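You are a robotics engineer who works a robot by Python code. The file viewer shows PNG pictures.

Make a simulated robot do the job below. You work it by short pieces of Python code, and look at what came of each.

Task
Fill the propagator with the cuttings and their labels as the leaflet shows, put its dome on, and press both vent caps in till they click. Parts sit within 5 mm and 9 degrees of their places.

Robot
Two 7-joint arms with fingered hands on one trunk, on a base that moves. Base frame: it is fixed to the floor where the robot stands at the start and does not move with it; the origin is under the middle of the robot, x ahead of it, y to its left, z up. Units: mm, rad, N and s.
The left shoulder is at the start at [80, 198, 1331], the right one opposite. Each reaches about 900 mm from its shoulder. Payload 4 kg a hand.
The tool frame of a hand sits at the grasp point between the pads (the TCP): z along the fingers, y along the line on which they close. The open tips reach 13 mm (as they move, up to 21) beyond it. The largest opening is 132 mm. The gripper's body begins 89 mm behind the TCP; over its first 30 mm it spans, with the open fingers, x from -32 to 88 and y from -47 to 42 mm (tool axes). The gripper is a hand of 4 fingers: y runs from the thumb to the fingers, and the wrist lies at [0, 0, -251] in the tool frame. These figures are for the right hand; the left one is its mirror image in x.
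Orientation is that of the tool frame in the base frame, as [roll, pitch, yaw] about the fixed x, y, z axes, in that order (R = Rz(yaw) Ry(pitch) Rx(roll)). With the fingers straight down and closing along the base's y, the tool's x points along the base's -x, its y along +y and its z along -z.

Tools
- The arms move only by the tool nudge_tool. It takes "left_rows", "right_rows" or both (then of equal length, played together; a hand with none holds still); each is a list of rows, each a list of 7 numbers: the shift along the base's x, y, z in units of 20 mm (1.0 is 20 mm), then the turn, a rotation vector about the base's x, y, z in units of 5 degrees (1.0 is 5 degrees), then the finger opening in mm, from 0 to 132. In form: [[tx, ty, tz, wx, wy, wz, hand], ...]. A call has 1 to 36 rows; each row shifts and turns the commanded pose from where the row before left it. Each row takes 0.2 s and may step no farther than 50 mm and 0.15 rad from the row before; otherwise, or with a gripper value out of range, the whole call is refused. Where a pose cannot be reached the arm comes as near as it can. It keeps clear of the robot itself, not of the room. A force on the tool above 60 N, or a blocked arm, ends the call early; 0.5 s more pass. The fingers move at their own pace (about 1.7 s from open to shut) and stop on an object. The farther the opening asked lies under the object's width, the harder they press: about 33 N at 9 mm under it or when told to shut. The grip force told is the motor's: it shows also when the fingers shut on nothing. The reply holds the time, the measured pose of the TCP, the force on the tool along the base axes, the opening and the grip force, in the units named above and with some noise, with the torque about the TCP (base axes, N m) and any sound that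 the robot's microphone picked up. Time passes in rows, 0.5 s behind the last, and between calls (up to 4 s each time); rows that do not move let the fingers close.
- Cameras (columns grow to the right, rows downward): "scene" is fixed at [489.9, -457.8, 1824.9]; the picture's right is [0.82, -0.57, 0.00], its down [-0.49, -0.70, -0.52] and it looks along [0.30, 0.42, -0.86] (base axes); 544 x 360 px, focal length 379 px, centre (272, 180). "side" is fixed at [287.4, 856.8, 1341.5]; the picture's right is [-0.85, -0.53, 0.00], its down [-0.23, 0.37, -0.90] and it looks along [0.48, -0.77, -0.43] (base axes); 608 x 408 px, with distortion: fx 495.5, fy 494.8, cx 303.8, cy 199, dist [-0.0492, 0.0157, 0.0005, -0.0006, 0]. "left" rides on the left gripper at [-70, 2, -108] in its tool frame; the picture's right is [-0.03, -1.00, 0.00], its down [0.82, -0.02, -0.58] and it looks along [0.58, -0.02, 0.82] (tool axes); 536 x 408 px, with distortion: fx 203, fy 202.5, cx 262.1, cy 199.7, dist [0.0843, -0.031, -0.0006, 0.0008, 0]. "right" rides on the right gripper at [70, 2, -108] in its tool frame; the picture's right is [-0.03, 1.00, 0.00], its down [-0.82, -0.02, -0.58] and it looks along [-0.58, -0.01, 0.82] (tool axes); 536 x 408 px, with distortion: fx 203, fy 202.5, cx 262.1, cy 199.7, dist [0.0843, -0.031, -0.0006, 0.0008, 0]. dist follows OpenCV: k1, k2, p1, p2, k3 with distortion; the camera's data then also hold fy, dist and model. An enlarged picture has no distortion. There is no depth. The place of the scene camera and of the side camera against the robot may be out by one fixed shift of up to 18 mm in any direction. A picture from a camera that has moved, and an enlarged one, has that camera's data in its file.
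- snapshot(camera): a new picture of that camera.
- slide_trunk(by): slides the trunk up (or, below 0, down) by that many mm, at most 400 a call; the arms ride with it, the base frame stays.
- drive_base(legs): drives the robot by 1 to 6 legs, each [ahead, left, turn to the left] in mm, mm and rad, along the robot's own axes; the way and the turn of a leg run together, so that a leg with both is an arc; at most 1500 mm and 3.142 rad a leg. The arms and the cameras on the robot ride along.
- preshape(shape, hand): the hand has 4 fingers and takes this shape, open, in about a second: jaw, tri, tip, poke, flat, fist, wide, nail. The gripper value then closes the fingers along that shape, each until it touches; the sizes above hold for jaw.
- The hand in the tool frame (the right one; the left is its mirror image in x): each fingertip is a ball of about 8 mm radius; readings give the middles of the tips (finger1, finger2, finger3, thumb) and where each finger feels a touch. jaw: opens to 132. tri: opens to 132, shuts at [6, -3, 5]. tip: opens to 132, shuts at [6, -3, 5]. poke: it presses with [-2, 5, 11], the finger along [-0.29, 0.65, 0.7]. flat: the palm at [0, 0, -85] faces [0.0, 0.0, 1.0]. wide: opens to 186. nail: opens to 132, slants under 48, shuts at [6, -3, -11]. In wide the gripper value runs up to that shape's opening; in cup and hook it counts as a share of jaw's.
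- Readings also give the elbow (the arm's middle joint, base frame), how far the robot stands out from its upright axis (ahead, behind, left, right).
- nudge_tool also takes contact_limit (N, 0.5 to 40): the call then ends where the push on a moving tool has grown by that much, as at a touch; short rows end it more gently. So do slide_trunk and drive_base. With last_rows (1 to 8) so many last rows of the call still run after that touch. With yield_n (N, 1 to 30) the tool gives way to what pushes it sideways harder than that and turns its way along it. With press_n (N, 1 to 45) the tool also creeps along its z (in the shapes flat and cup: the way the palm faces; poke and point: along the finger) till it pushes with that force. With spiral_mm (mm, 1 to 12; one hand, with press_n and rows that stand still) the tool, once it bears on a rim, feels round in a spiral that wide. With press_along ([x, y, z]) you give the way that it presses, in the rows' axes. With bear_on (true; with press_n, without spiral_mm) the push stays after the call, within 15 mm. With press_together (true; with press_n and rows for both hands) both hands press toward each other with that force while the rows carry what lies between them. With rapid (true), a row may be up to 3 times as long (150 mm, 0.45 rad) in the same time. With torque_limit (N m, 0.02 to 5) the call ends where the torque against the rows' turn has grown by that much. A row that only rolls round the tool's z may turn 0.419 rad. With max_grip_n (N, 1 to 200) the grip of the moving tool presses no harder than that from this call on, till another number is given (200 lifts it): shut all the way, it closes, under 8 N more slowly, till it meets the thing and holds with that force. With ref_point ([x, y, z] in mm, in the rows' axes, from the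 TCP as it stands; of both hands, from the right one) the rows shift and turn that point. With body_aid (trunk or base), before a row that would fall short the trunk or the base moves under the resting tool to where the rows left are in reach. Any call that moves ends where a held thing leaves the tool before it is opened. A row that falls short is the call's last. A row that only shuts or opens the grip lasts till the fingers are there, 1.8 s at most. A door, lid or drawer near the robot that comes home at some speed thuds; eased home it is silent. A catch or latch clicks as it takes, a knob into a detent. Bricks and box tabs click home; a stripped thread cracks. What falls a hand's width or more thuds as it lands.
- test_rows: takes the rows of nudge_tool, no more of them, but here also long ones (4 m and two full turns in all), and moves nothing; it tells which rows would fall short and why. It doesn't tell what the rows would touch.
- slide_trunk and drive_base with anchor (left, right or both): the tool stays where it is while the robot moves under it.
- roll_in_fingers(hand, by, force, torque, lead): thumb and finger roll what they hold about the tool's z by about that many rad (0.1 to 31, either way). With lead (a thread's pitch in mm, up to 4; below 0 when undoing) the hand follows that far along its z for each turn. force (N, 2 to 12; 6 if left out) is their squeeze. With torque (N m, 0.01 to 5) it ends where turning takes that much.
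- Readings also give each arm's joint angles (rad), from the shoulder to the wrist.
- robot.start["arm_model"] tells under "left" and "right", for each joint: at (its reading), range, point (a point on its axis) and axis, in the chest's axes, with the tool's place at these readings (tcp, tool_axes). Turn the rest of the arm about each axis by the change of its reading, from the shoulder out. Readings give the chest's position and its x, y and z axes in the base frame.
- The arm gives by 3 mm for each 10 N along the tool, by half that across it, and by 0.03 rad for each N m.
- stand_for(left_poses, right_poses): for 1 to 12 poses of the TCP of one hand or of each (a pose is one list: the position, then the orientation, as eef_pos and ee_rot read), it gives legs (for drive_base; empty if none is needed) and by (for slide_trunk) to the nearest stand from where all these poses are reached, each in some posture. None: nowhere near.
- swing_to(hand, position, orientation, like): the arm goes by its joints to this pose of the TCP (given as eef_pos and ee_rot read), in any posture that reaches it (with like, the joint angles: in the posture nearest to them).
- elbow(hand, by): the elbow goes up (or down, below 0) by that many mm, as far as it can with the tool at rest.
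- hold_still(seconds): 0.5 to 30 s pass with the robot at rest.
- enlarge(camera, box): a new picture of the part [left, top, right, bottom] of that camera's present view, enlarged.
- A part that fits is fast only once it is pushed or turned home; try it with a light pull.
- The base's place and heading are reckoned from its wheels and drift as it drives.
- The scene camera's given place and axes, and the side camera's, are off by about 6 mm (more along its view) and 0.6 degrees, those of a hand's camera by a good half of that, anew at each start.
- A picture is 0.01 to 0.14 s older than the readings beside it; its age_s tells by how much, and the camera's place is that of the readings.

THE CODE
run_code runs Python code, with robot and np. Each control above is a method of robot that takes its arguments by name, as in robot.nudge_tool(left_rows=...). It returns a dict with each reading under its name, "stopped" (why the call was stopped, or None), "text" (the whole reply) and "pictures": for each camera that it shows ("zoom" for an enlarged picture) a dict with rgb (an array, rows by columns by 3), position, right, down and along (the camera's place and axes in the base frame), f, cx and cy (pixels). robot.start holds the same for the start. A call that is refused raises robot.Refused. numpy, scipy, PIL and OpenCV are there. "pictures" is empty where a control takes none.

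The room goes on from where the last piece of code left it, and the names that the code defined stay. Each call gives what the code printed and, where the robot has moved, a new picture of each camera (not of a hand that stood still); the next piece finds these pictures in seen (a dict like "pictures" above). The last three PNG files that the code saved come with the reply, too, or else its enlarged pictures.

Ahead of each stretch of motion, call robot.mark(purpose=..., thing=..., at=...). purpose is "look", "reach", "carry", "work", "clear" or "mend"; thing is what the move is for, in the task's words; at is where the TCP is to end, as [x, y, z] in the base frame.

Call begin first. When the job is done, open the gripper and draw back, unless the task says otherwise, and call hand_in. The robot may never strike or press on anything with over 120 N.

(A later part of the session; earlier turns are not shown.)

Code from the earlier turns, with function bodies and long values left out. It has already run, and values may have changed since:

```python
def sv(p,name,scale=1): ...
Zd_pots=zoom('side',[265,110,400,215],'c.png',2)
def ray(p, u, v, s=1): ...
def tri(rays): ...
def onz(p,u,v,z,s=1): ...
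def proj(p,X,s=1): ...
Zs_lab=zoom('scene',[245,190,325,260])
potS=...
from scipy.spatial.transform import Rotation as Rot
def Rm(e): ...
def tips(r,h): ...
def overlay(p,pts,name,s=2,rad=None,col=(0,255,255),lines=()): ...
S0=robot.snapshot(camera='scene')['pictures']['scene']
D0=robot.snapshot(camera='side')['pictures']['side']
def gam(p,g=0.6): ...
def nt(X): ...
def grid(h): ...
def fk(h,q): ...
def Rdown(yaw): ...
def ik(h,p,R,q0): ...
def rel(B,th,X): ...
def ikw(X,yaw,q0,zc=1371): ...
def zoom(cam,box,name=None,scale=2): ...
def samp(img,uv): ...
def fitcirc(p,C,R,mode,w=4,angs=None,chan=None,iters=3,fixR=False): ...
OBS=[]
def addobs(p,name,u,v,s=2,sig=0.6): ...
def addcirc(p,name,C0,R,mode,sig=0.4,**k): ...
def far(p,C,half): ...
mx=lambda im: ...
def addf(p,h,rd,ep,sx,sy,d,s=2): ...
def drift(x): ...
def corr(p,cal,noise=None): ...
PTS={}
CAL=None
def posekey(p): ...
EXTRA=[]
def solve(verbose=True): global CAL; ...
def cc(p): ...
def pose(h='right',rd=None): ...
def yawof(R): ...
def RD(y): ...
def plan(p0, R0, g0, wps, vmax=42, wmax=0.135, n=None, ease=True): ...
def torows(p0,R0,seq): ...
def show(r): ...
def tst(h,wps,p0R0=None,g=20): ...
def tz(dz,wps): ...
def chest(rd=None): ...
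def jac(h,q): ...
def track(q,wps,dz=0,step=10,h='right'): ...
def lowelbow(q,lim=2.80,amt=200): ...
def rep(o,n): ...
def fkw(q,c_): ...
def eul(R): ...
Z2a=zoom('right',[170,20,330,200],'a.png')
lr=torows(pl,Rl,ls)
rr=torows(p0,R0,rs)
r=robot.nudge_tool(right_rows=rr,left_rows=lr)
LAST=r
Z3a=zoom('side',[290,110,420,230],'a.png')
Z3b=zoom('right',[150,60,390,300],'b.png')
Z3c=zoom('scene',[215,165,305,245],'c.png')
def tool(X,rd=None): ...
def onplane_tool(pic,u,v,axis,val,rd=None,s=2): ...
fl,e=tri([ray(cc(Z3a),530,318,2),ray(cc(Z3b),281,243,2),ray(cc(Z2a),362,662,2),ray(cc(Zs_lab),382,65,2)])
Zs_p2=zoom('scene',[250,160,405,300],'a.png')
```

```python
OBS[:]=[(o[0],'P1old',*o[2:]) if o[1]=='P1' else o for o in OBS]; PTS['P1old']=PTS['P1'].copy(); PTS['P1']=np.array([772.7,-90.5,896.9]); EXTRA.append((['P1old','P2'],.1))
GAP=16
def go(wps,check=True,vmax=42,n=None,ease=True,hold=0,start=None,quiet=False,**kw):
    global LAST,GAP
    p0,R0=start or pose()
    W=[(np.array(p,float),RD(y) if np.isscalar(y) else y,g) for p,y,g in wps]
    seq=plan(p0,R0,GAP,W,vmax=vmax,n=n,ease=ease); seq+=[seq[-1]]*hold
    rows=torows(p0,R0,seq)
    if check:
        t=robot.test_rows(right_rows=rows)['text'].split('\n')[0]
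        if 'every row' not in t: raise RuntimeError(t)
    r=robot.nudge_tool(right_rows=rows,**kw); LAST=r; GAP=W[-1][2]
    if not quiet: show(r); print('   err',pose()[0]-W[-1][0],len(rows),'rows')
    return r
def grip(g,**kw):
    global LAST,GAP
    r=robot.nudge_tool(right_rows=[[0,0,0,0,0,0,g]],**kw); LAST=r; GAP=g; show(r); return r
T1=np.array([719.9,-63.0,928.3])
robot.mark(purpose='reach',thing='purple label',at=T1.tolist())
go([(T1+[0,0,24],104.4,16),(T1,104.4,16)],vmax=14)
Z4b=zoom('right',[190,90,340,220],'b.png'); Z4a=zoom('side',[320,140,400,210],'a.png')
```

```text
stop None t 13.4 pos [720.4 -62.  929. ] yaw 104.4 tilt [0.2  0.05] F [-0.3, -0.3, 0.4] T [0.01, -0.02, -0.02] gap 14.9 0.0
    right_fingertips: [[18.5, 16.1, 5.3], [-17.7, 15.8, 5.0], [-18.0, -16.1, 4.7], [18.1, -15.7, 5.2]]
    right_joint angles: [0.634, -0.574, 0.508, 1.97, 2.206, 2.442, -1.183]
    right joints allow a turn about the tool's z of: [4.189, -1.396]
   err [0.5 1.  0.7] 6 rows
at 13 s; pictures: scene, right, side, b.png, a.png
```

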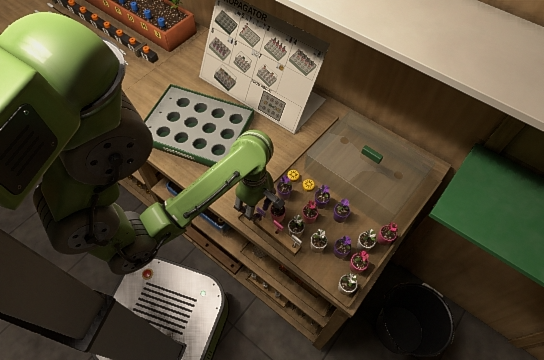

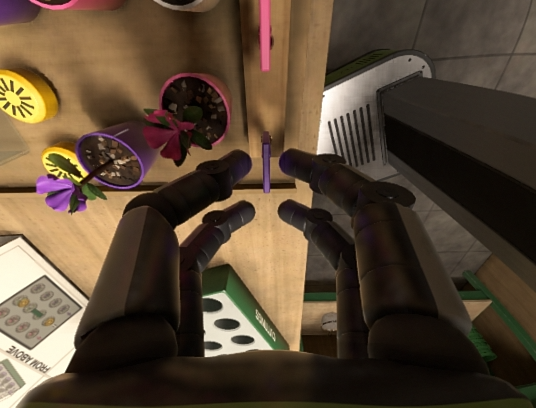

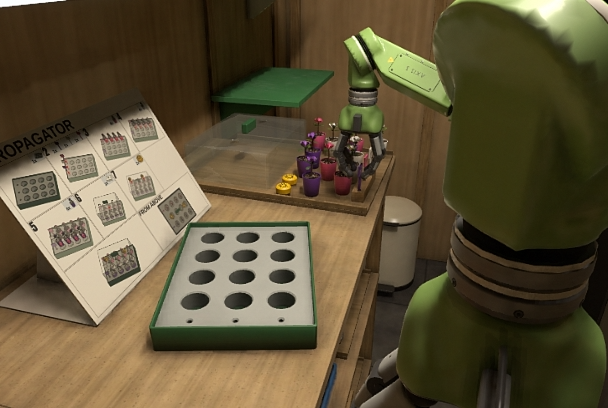

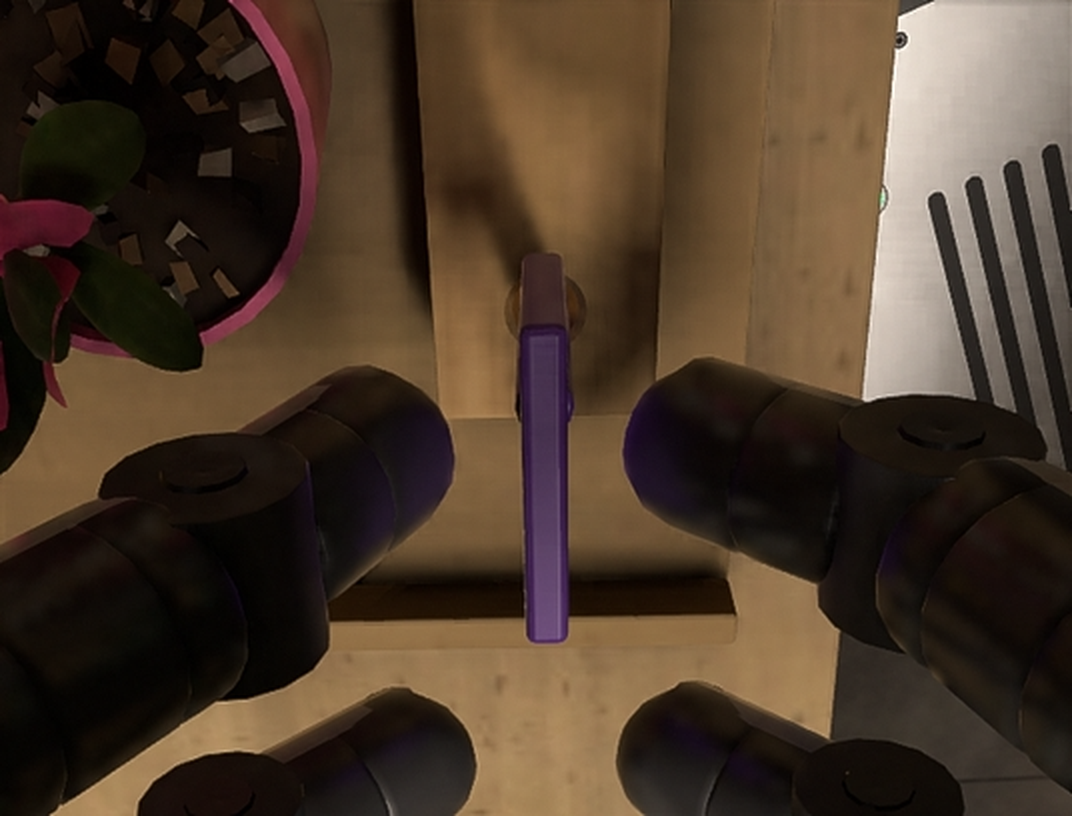

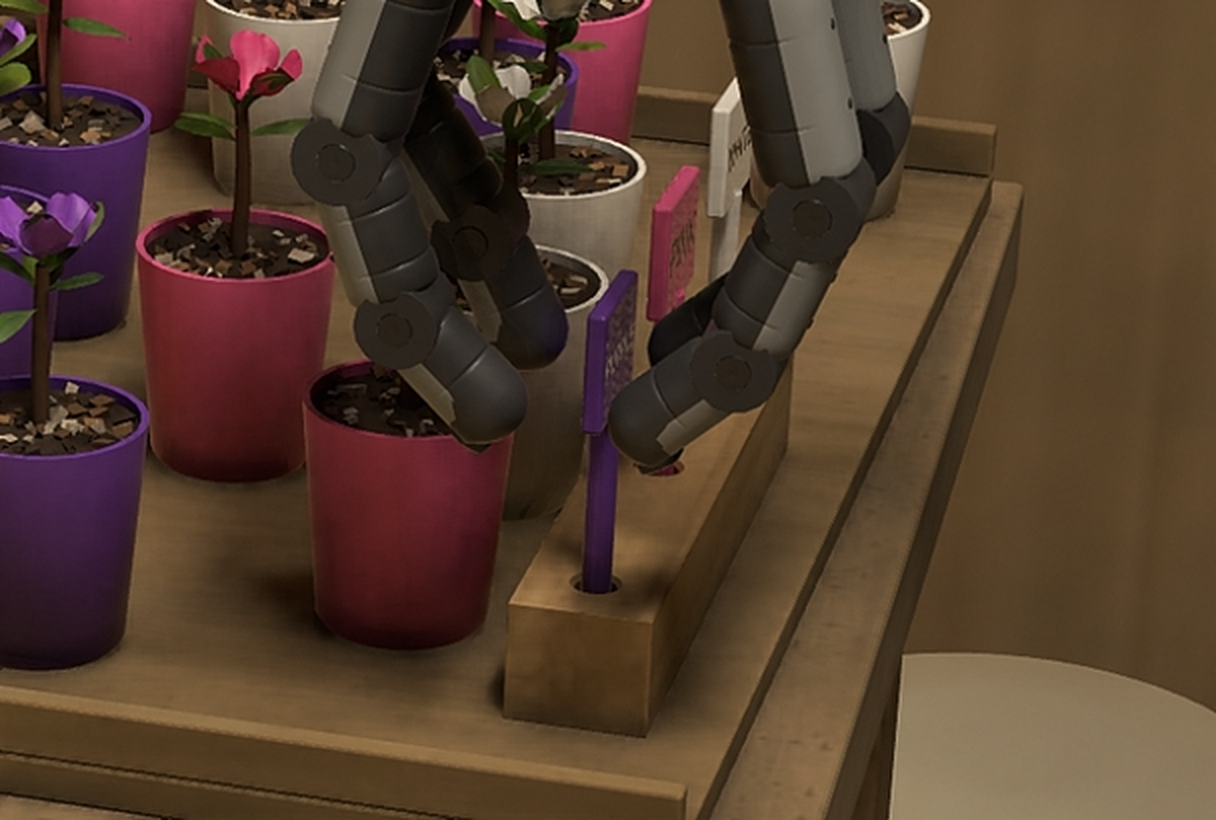

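```python
r=grip(0,max_grip_n=10)
ax=(PTS['lb']-PTS['lf']); TY=np.degrees(np.arctan2(ax[1],ax[0]))+90; print('tray yaw',TY)
print(r['text'])
Z5=zoom('right',[220,110,310,200],'a.png')
```

```text
stop None t 14.5 pos [720.1 -61.8 928.9] yaw 104.4 tilt [0.31 0.08] F [0.5, 0.4, -0.2] T [0.01, 0.05, 0.02] gap 0.1 9.9
    right_mean force: [0.09, -0.31, 0.29]
    right_fingertips: [[18.2, 7.3, 4.8], [-17.9, 6.5, 3.6], [-17.0, -6.2, 3.7], [18.0, -7.3, 4.6]]
    right_touch: [[17.6, 2.2, 4.3], -, -, [18.5, -2.1, 5.5]]
    right_joint angles: [0.632, -0.574, 0.506, 1.972, 2.208, 2.438, -1.182]
    right joints allow a turn about the tool's z of: [4.189, -1.396]
tray yaw 123.90875720042004
time_s: 14.5
left_eef_pos: [303.4, 643.2, 1058.7]
left_ee_rot: [3.14, 0.0, -1.436]
left_contact_force: [0.2, 0.2, 0.7]
left_mean force: [0.26, 0.18, 0.39]
left_ft_torque: [-0.01, -0.01, 0.0]
left_finger_gap: 132.1
left_grip_force: 0.1
left_shape: jaw
left_fingertips: [[-18.1, 74.6, 5.1], [18.4, 74.2, 4.5], [18.5, -73.9, 5.1], [-18.1, -73.7, 4.7]]
left_joint angles: [0.796, -0.382, 1.454, 0.916, 2.051, 2.63, -2.391]
left_elbow: [263.0, 351.1, 1222.6]
right_eef_pos: [720.1, -61.8, 928.9]
right_ee_rot: [-3.136, 0.0, -1.319]
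right_contact_force: [0.5, 0.4, -0.2]
right_mean force: [0.09, -0.31, 0.29]
right_ft_torque: [0.01, 0.05, 0.02]
right_finger_gap: 0.1
right_grip_force: 9.9
right_shape: tip
right_fingertips: [[18.2, 7.3, 4.8], [-17.9, 6.5, 3.6], [-17.0, -6.2, 3.7], [18.0, -7.3, 4.6]]
right_touch: [[17.6, 2.2, 4.3], -, -, [18.5, -2.1, 5.5]]
right_joint angles: [0.632, -0.574, 0.506, 1.972, 2.208, 2.438, -1.182]
right_elbow: [419.3, -66.9, 1113.5]
right joints allow a turn about the tool's z of: [4.189, -1.396]
trunk travel left (down, up): [-836.0, 4.0]
robot x, y, heading: [305.0, 45.2, 0.635]
stands out: [443.0, 275.0, 570.0, 426.0]
chest position: [303.3, 45.9, 1425.2]
chest axes: [[0.8029, 0.5961, -0.0009], [-0.5961, 0.8029, -0.0006], [0.0004, 0.001, 1.0]]
at 15 s; pictures: scene, right, side, a.png
```

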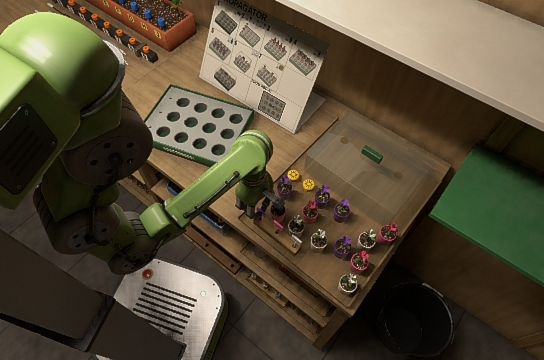

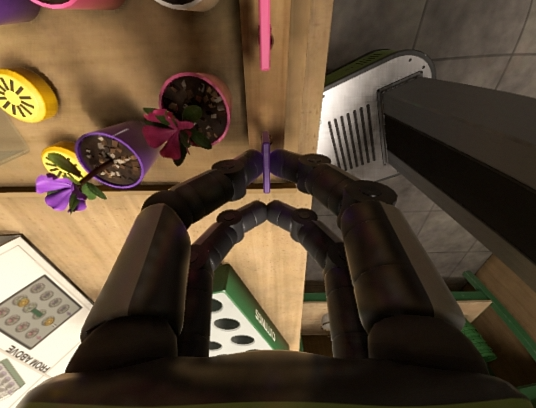

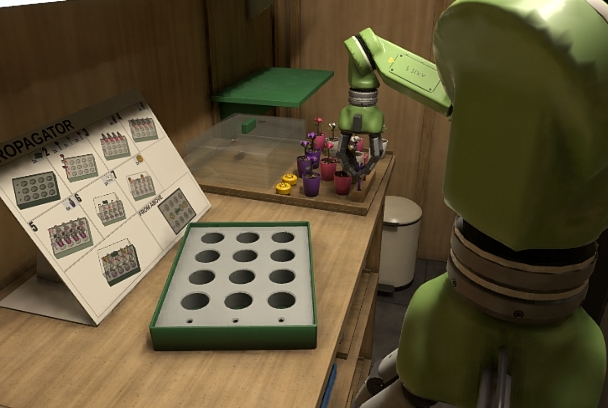

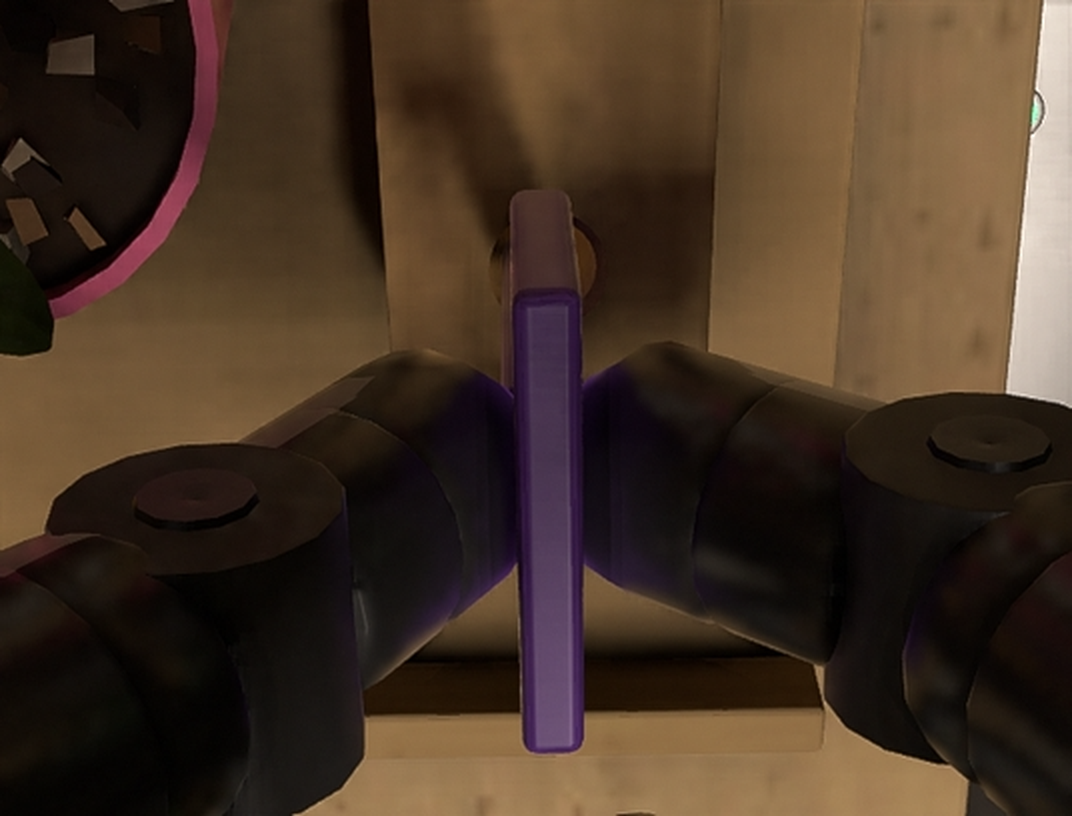

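```python
robot.mark(purpose='carry',thing='purple label',at=[608,403,912])
p,R=pose()
go([(p+[0.3,-1.2,26],104.4,0),(p+[-4,14,42],106,0)],vmax=14)
def zat(cam,X,half,name=None,asp=None):
    base={'scene':S0,'side':D0}.get(cam) or robot.snapshot(camera=cam)['pictures'][cam]; base['cam']=cam
    q=cc(base); u,v=proj(q,X)[0]; h=half*q['f']/((np.array(X)-q['position'])@q['along']); H,W=base['rgb'].shape[:2]; w=h*W/H
    h=min(h,H/2); w=min(w,W/2); u=np.clip(u,w,W-w); v=np.clip(v,h,H-h)
    return zoom(cam,[u-w,v-h,u+w,v+h],name)
def w_(x,rd=None): p,R=pose('right',rd); return p+np.array(x,float)@R.T
Za=zat('scene',w_([18,0,35]),65,'a.png'); Zb=zat('side',w_([18,0,35]),65,'b.png')
```

```text
stop None t 16.1 pos [714.8 -47.7 970.9] yaw 106.1 tilt [0.11 0.15] F [-0.2, -0.3, -0.2] T [0.02, -0.05, -0.02] gap 0.1 9.8
    right_fingertips: [[18.2, 7.3, 4.8], [-17.7, 5.8, 4.5], [-17.9, -5.2, 3.9], [18.0, -7.3, 4.6]]
    right_touch: [[18.4, 1.8, 4.9], -, -, [18.8, -2.1, 5.8]]
    right_joint angles: [0.569, -0.672, 0.707, 1.969, 2.028, 2.663, -1.328]
    right joints allow a turn about the tool's z of: [4.363, -0.349]
   err [-1.3  0.1  0. ] 6 rows
at 16 s; pictures: scene, right, side, a.png, b.png
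```

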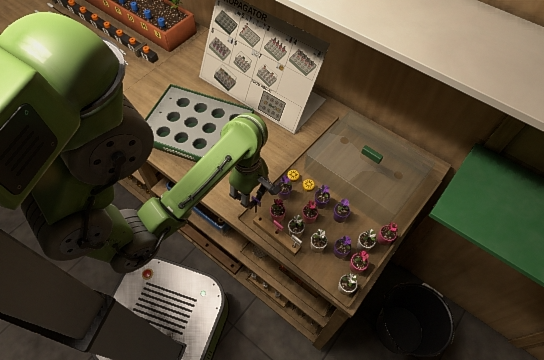

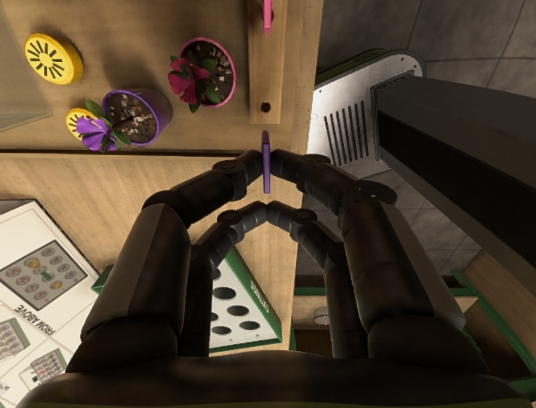

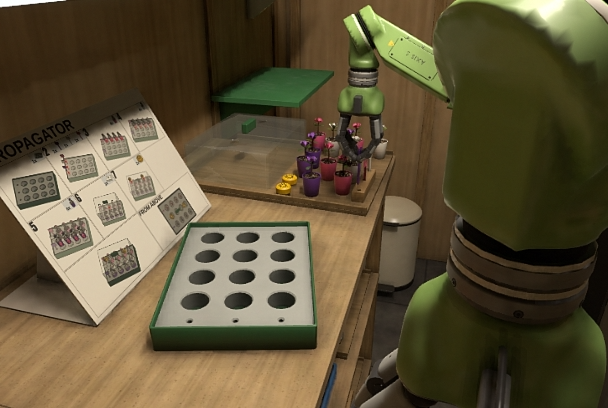

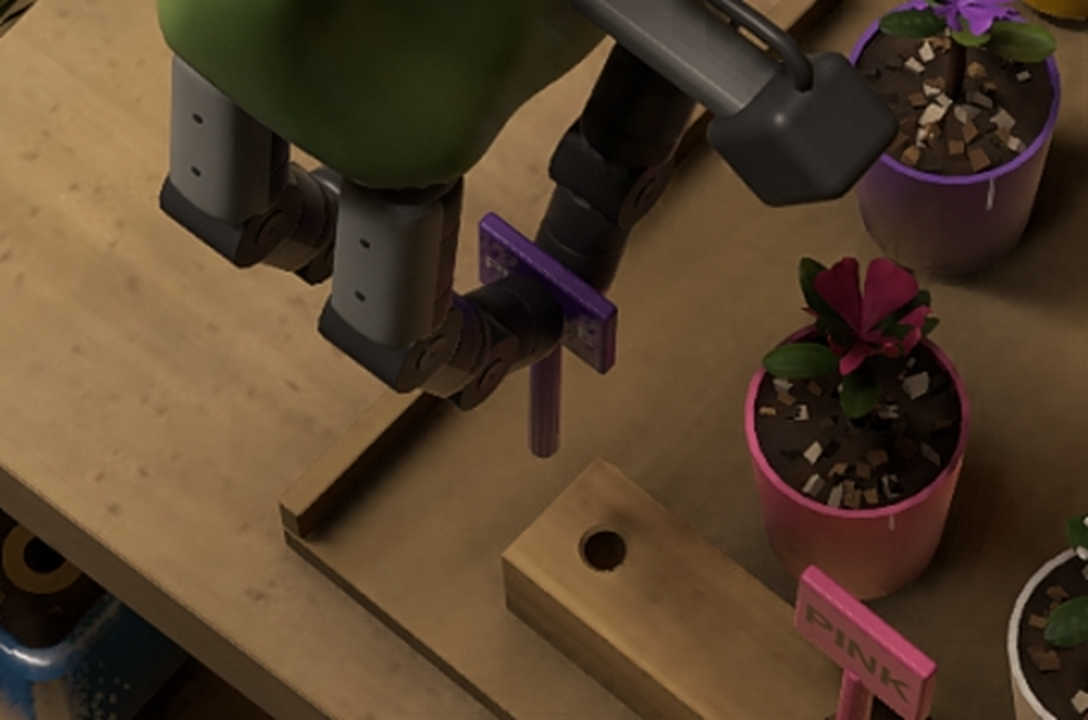

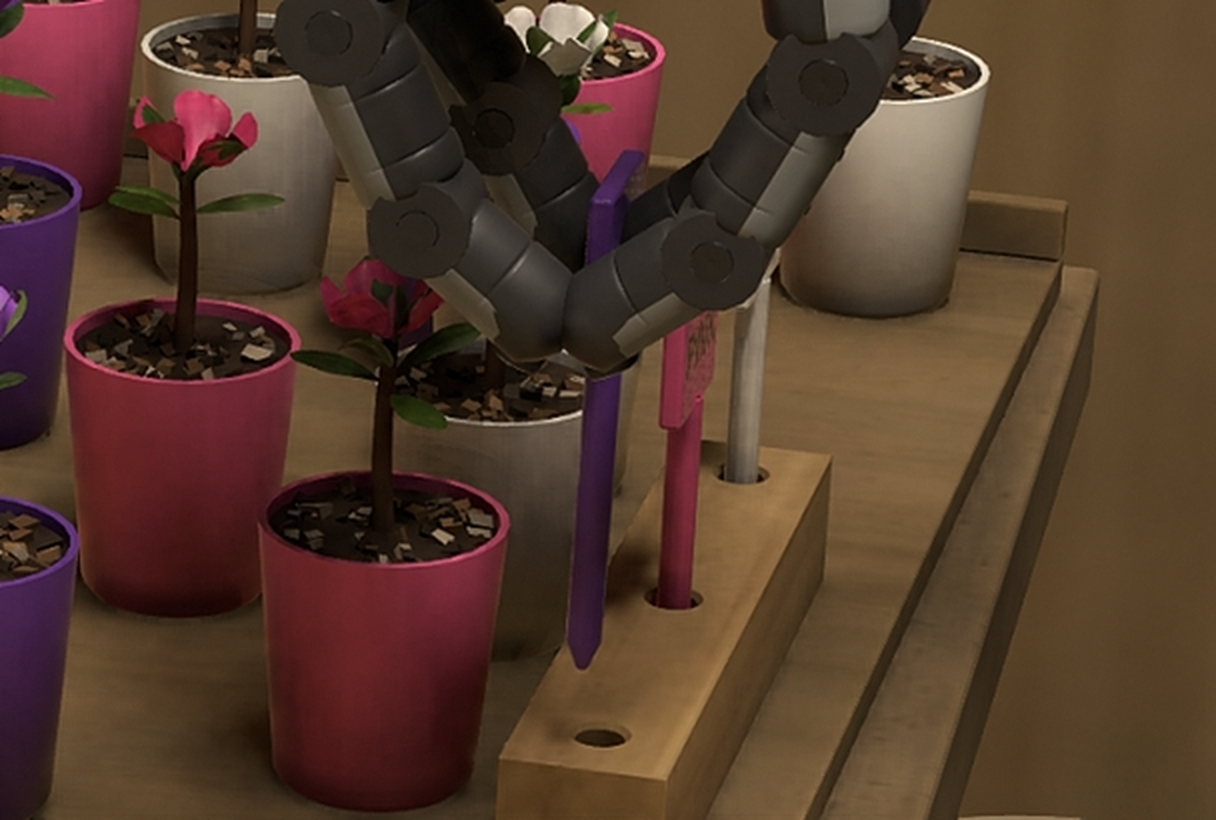

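```python
def tri2(*obs): return tri([ray(cc(p),u,v,2) for p,u,v in obs])
a,e=tri2((Za,544,446),(Zb,585,640)); b,e2=tri2((Za,491,219),(Zb,604,199)); c_,e3=tri2((Za,609,308),(Zb,633,155)); t_,e4=tri2((Za,543,454),(Zb,582,667))
print(tool([a,t_,b,c_]),e,e2,e3,e4)
top=tool((b+c_)/2)[0]; sho=tool(a)[0]; axl=(sho-top)/np.linalg.norm(sho-top); print(top,axl*100, np.linalg.norm(sho-top))
tipL=sho+axl*5.2
def align(axl,yaw):
    R=RD(yaw); v=R@axl; w=np.cross(v,[0,0,-1.]); return Rot.from_rotvec(w/max(np.linalg.norm(w),1e-9)*np.arcsin(np.linalg.norm(w))).as_matrix()@R
RL=align(axl,TY); H=PTS['lf']
Tp=H+[0,0,8]-RL@tipL; print(tipL,Tp)
robot.mark(purpose='carry',thing='purple label',at=(Tp-[0,0,38]).tolist())
go([([708,60,975],112,0),([668,260,978],120,0),(Tp+[6,-12,13],RL,0),(Tp,RL,0)])
Za=zat('scene',w_([18,0,45]),65,'a.png'); Zb=zat('side',w_([18,0,45]),60,'b.png'); Zc=zoom('right',[190,60,340,200],'c.png')
```

```text
[[15.68 -1.29 73.62]
 [15.07 -1.46 78.17]
 [ 6.7  -1.18 -5.52]
 [33.53 -1.43 -3.66]] [0.1, 0.1] [0.2, 0.2] [0.3, 0.3] [0.1, 0.1]
[20.12 -1.31 -4.59] [-5.66  0.01 99.84] 78.34214800923327
[15.39 -1.29 78.82] [603.16 403.36 959.85]
stop None t 19.9 pos [603.4 403.8 959.1] yaw 123.9 tilt [ 1.91 -2.37] F [0.1, -0.1, -0.7] T [-0.01, -0.03, 0.01] gap 0.1 9.6
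    right_fingertips: [[18.2, 7.3, 4.8], [-17.7, 5.8, 4.5], [-17.9, -5.2, 3.9], [18.0, -7.3, 4.6]]
    right_touch: [[18.0, 2.4, 5.1], -, -, [17.8, -2.0, 4.5]]
    right_joint angles: [-0.705, 0.379, 0.225, 1.267, 2.152, 2.449, -0.206]
    right joints allow a turn about the tool's z of: [3.142, -2.967]
   err [ 0.24  0.44 -0.75] 13 rows
at 20 s; pictures: scene, right, side, a.png, b.png, c.png
```

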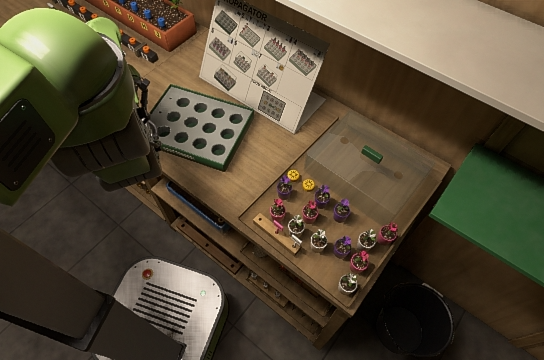

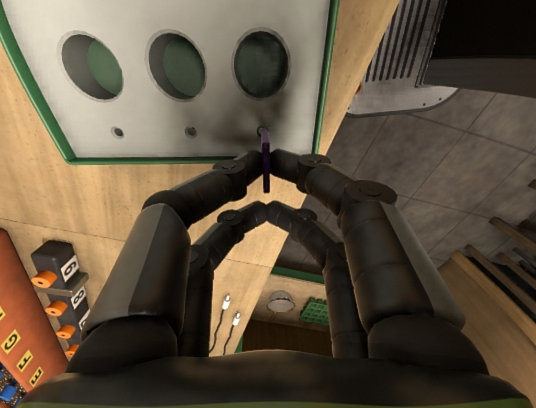

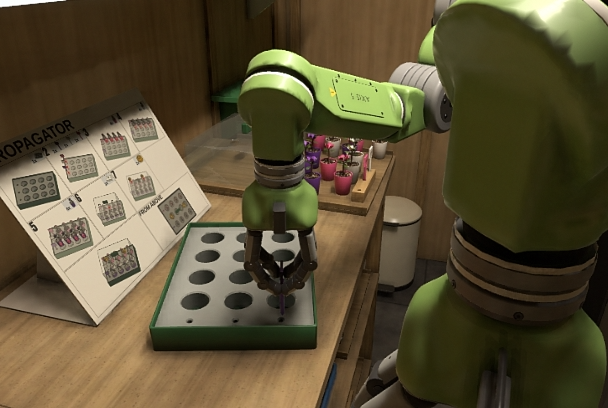

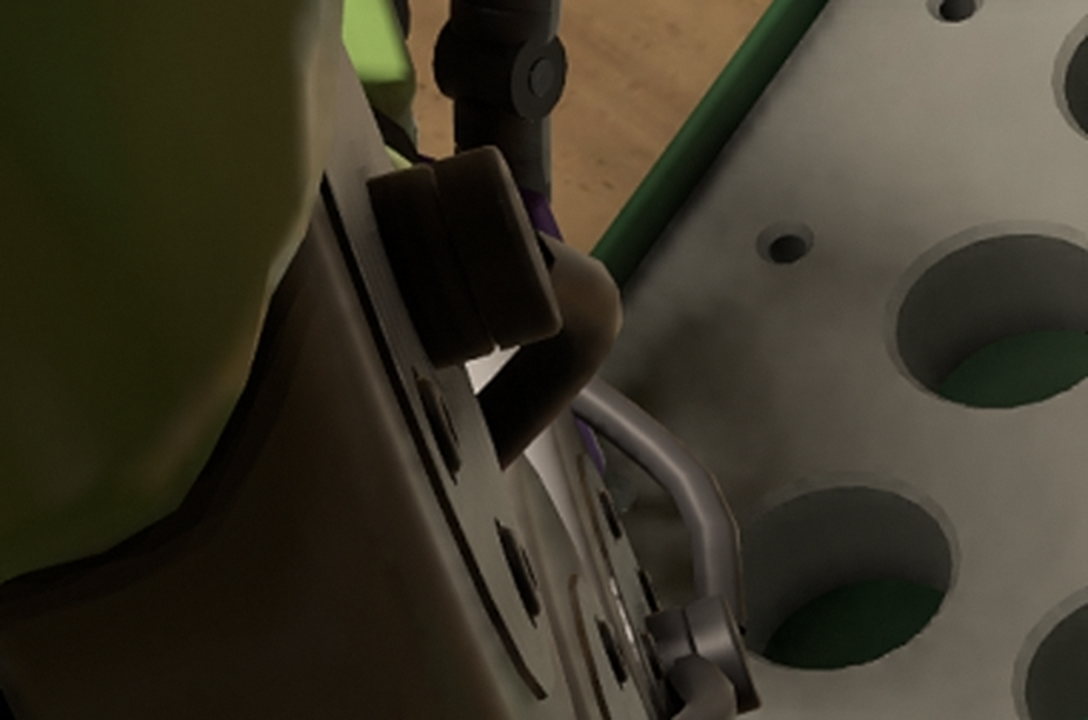

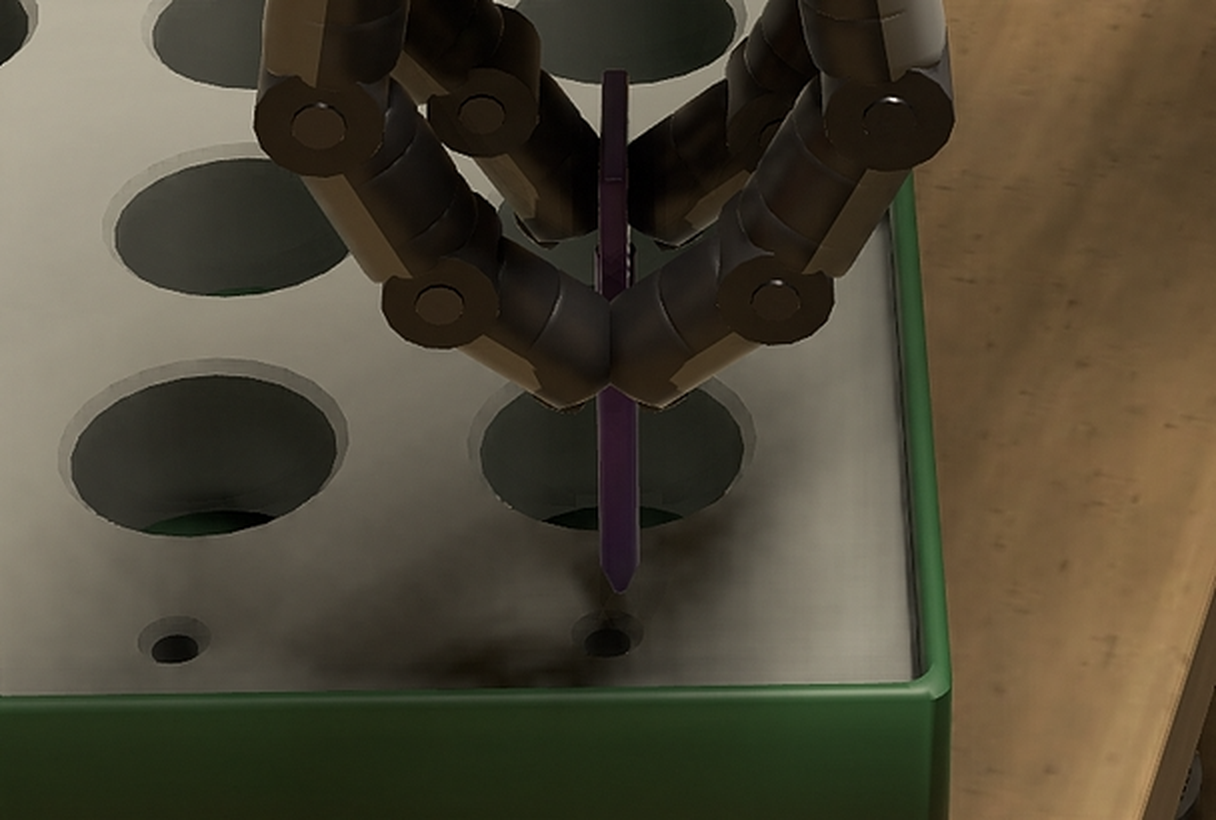

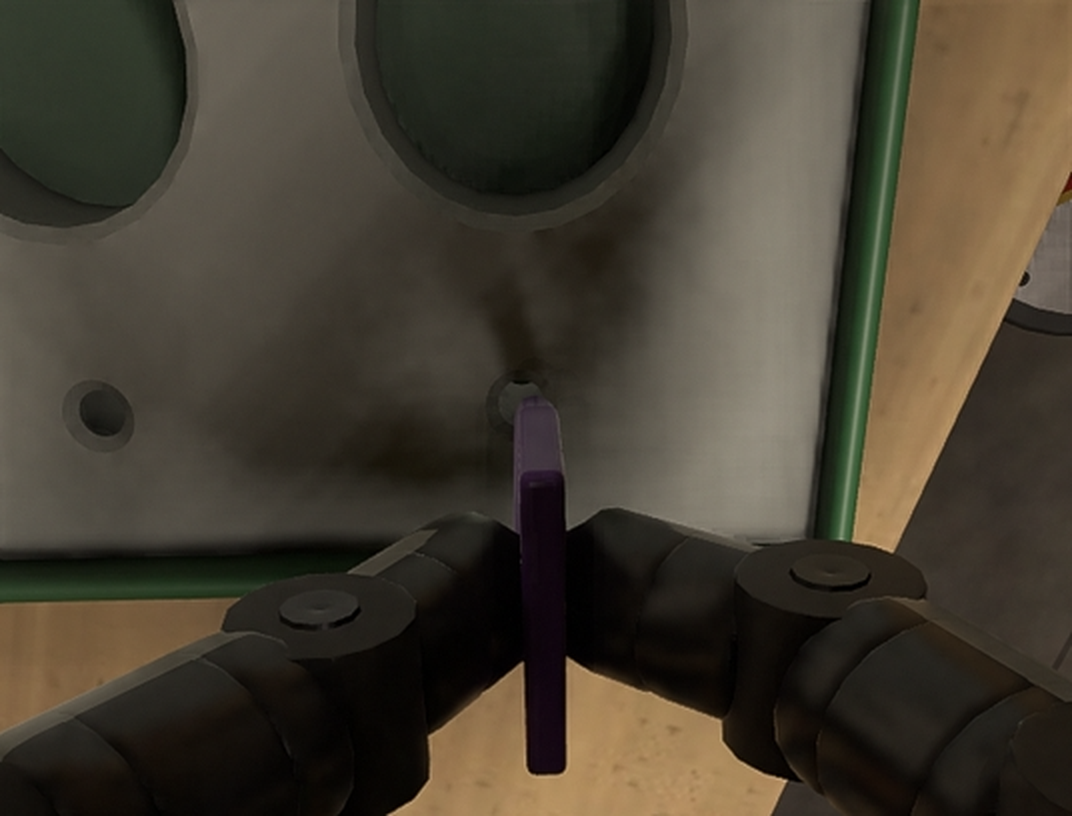

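```python
X,e=tri2((Zb,620,589),(Zc,533,398)); Hh,e2=tri2((Zb,607,635),(Zc,519,404)); print(X,e,Hh,e2,PTS['lf'],tool(X),X-Hh)
Zc2=zoom('right',[50,15,330,160])
addobs(Zc,'lf',519,404,sig=1.2); addobs(Zc,'lm',98,415,sig=1)
for n in ['f1','m1','b1']:
    C0=onz(Zc2,*proj(cc(Zc2),PTS[n])[0],872.2); print(n,addcirc(Zc2,n,C0,21.2,'up',angs=far(Zc2,C0,120),sig=.6),PTS[n])
print(onplane_tool(Zb,614,180,0,6)[1], onplane_tool(Zb,616,72,0,34)[1], onplane_tool(Zb,620,589,0,15.4))
```

```text
[615.41 386.6  881.51] [1.4, 1.4] [615.78 389.83 874.84] [1.5, 1.5] [615.3  387.64 874.03] [[16.83 -0.04 78.59]] [-0.37 -3.22  6.67]
f1 (array([639.22, 348.93, 872.2 ]), np.float64(21.619319472656333), 1.0, 60) [641.87 348.28 872.14]
m1 (array([694.87, 386.06, 872.2 ]), np.float64(21.61043858179111), 1.0, 60) [696.38 384.82 872.15]
b1 (array([750.53, 423.19, 872.2 ]), np.float64(21.61001074270617), 1.0, 60) [750.83 421.43 872.15]
1.714307481043157 1.575513725005532 [15.4   1.42 77.28]
at 20 s; pictures: 146_zoom.png
```

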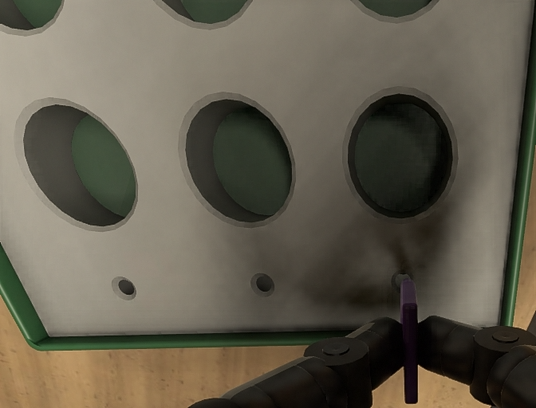

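```python
solve(False); print({k:(CAL[k][:3],np.degrees(CAL[k][3:])) for k in ['right',posekey(Zc)]})
print(PTS['lf'],PTS['lm'],PTS['lb'],PTS['hV'],PTS['P2'])
X,e=tri2((Zb,620,589),(Zc,533,398)); Hh,e2=tri2((Zb,607,635),(Zc,519,404)); print(X,e,Hh,e2,tool(X),X-Hh)
print(onplane_tool(Zb,614,180,0,6)[1], onplane_tool(Zb,616,72,0,34)[1], onplane_tool(Zb,620,589,0,15.4), onplane_tool(Zc,533,398,2,78.8), onplane_tool(Zc,546,772,2,-5.5), onplane_tool(Zc,543,478,2,-3.7))
for uv in [(318,125),(438,303),(890,117),(775,298)]: print(onplane_tool(Zb,*uv,0,-27))
```

```text
{'right': (array([-3.16, -2.26,  2.23]), array([-0.18,  0.08, -0.  ])), ('right', np.float64(637.5), np.float64(348.4), np.float64(1070.4)): (array([-0.21, -0.56, -0.06]), array([-0.08,  0.04,  0.01]))}
[615.05 389.1  873.97] [669.6  425.72 873.98] [724.19 462.15 873.99] [722.44 -76.45 873.41] [ 841.47 -143.61  896.58]
[614.8  386.03 880.28] [0.1, 0.1] [615.17 389.26 873.55] [0.1, 0.1] [[16.9   0.8  79.83]] [-0.38 -3.23  6.73]
1.1595690852901601 1.0864114876745372 [15.4   0.9  78.48] [17.2   0.73 78.8 ] [ 6.38  0.68 -5.5 ] [35.05  0.85 -3.7 ]
[-27.   -36.84 -39.97]
[-27.   -22.02 -10.32]
[-27.    38.34 -40.45]
[-27.   23.3 -10.6]
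at 20 s; pictures: none, as the robot has not moved
```

```python
p,R=pose(); q=p+[0.4,3.0,0]
robot.mark(purpose='carry',thing='purple label',at=(q-[0,0,38]).tolist())
r=go([(q-[0,0,3.5],R,0),(q-[0,0,10],R,0),(q-[0,0,41],R,0)],vmax=5,ease=False,contact_limit=3)
Zb=zat('side',w_([18,0,25]),60,'b.png')
```

```text
stop stopped in row 9 (right hand): the force on the tool changed by as much as was asked; the commanded pose now lies on the row's line, as far along as the tool got t 22.6 pos [604.1 406.1 921.7] yaw 123.7 tilt [ 1.87 -2.54] F [0.3, 0.3, 0.1] T [0.01, 0.01, -0.02] gap 0.1 10.0
    right_fingertips: [[18.4, 6.6, 5.2], [-17.7, 5.8, 4.5], [-17.9, -5.2, 3.9], [18.0, -7.3, 4.6]]
    right_touch: [[18.3, 2.2, 4.8], -, -, [18.0, -1.8, 4.6]]
    right_joint angles: [-0.703, 0.422, 0.129, 1.21, 2.288, 2.255, -0.068]
    right joints allow a turn about the tool's z of: [2.967, -2.967]
    stopped in row 9 (right hand): the force on the tool changed by as much as was asked; the commanded pose now lies on the row's line, as far along as the tool got
   err [ 0.3 -0.7  3.6] 9 rows
at 23 s; pictures: scene, right, side, b.png
```

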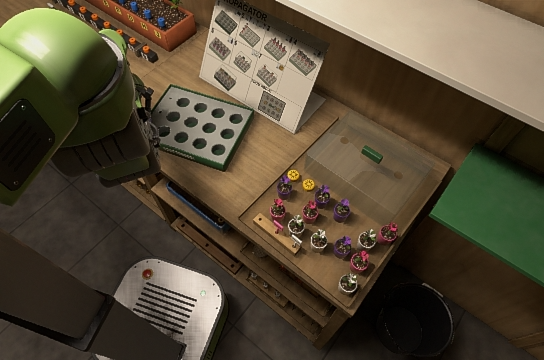

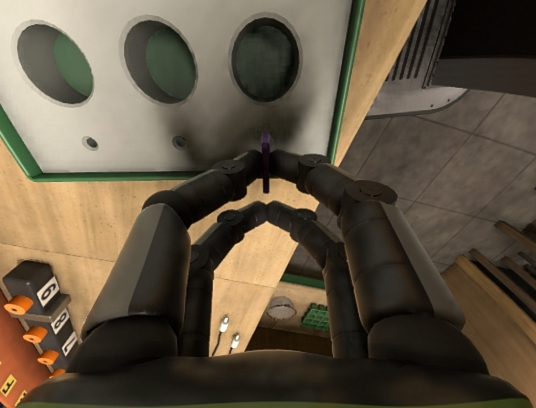

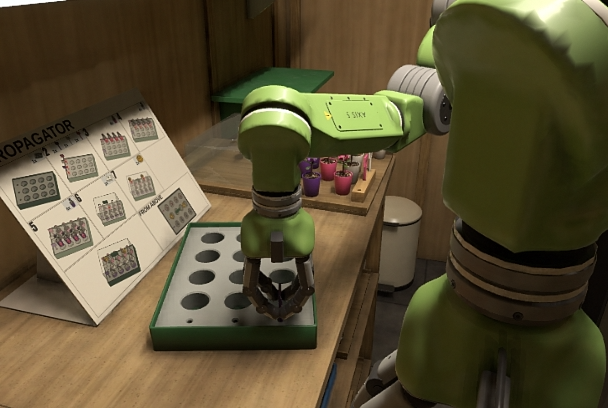

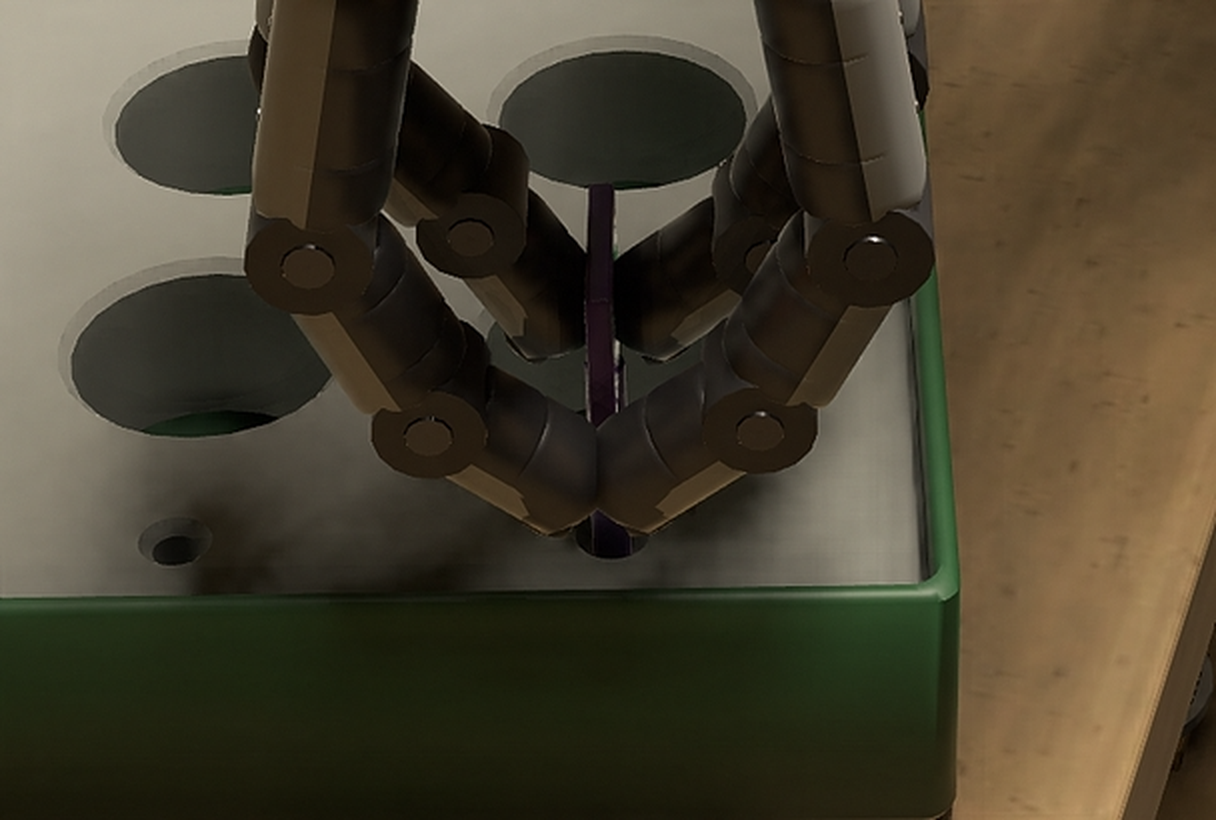

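```python
REM=list(potS)
def survey(name=None,upd=True):
    Z=zoom('scene',[250,160,405,300],name); q=cc(Z); out={}
    for n in REM:
        o=fitcirc(q,PTS[n],20.7,'ridge',chan=mx,w=3)
        d=o[0]-PTS[n]; out[n]=(round(float(np.linalg.norm(d)),1),round(o[2],2))
    print('survey',out); return Z
Z=survey()
Zl=zoom('scene',[245,190,325,260]); overlay(cc(Zl),[PTS[k] for k in ['tP1','tP2','tW1','tW2','hV','hP','hW']],'a.png')
print(np.abs(Zl['rgb'][150:320,200:380].astype(int)-Zs_lab['rgb'][150:320,200:380]).mean())
def labtarget(a,b,h,yaw):
    top=(PTS[a]+PTS[b])/2; pin=top+(PTS[h]-top)*0.12; pin[2]=top[2]-9
    return pin-RD(yaw)@np.array([18.2,0.3,5])
T2=labtarget('tP1','tP2','hP',122.4); print(T2)
robot.mark(purpose='clear',thing='purple label',at=(pose()[0]+[0,0,30]).tolist())
grip(16)
robot.mark(purpose='reach',thing='pink label',at=T2.tolist())
p,R=pose()
go([(p+[0,0,26],R,16),([640,340,968],123,16),([720,120,972],122.4,16),([735,-40,972],122.4,16),([*T2[:2],958],122.4,15)])
Zc=zoom('right',[150,50,380,250],'c.png')
```

```text
survey {'P1': (1.2, 0.95), 'V1': (0.1, 0.85), 'V2': (0.1, 1.0), 'V3': (0.5, 0.96), 'P2': (0.1, 0.94), 'W1': (0.1, 1.0), 'W2': (0.1, 0.94), 'V4': (0.3, 0.83), 'W3': (0.1, 0.98), 'P3': (0.3, 0.95), 'P4': (0.1, 0.98), 'W4': (0.1, 1.0)}
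8.213681917211328
[ 729.64 -122.38  928.09]
stop None t 24.0 pos [604.  405.4 921.6] yaw 123.7 tilt [ 1.87 -2.54] F [-0.5, -0.1, 0.1] T [-0.02, 0.01, 0.02] gap 14.3 0.1
    right_mean force: [-0.31, -0.16, 0.17]
    right_fingertips: [[17.6, 16.0, 5.4], [-17.9, 15.6, 5.1], [-18.5, -15.2, 4.5], [18.1, -16.9, 4.2]]
    right_joint angles: [-0.705, 0.421, 0.129, 1.211, 2.288, 2.257, -0.068]
    right joints allow a turn about the tool's z of: [2.967, -2.967]
stop None t 27.8 pos [ 730.2 -123.2  957.4] yaw 122.4 tilt [-0.13 -0.08] F [-0.6, -0.1, -0.2] T [0.01, -0.02, 0.02] gap 15.3 0.0
    right_fingertips: [[17.6, 16.0, 5.4], [-18.4, 15.4, 4.8], [-17.7, -16.2, 5.1], [18.1, -16.9, 4.2]]
    right_joint angles: [0.869, -0.67, 0.81, 1.791, 2.15, 2.506, -1.785]
    right joints allow a turn about the tool's z of: [5.061, -0.873]
   err [ 0.56 -0.82 -0.6 ] 16 rows
at 28 s; pictures: scene, right, side, a.png, c.png
```

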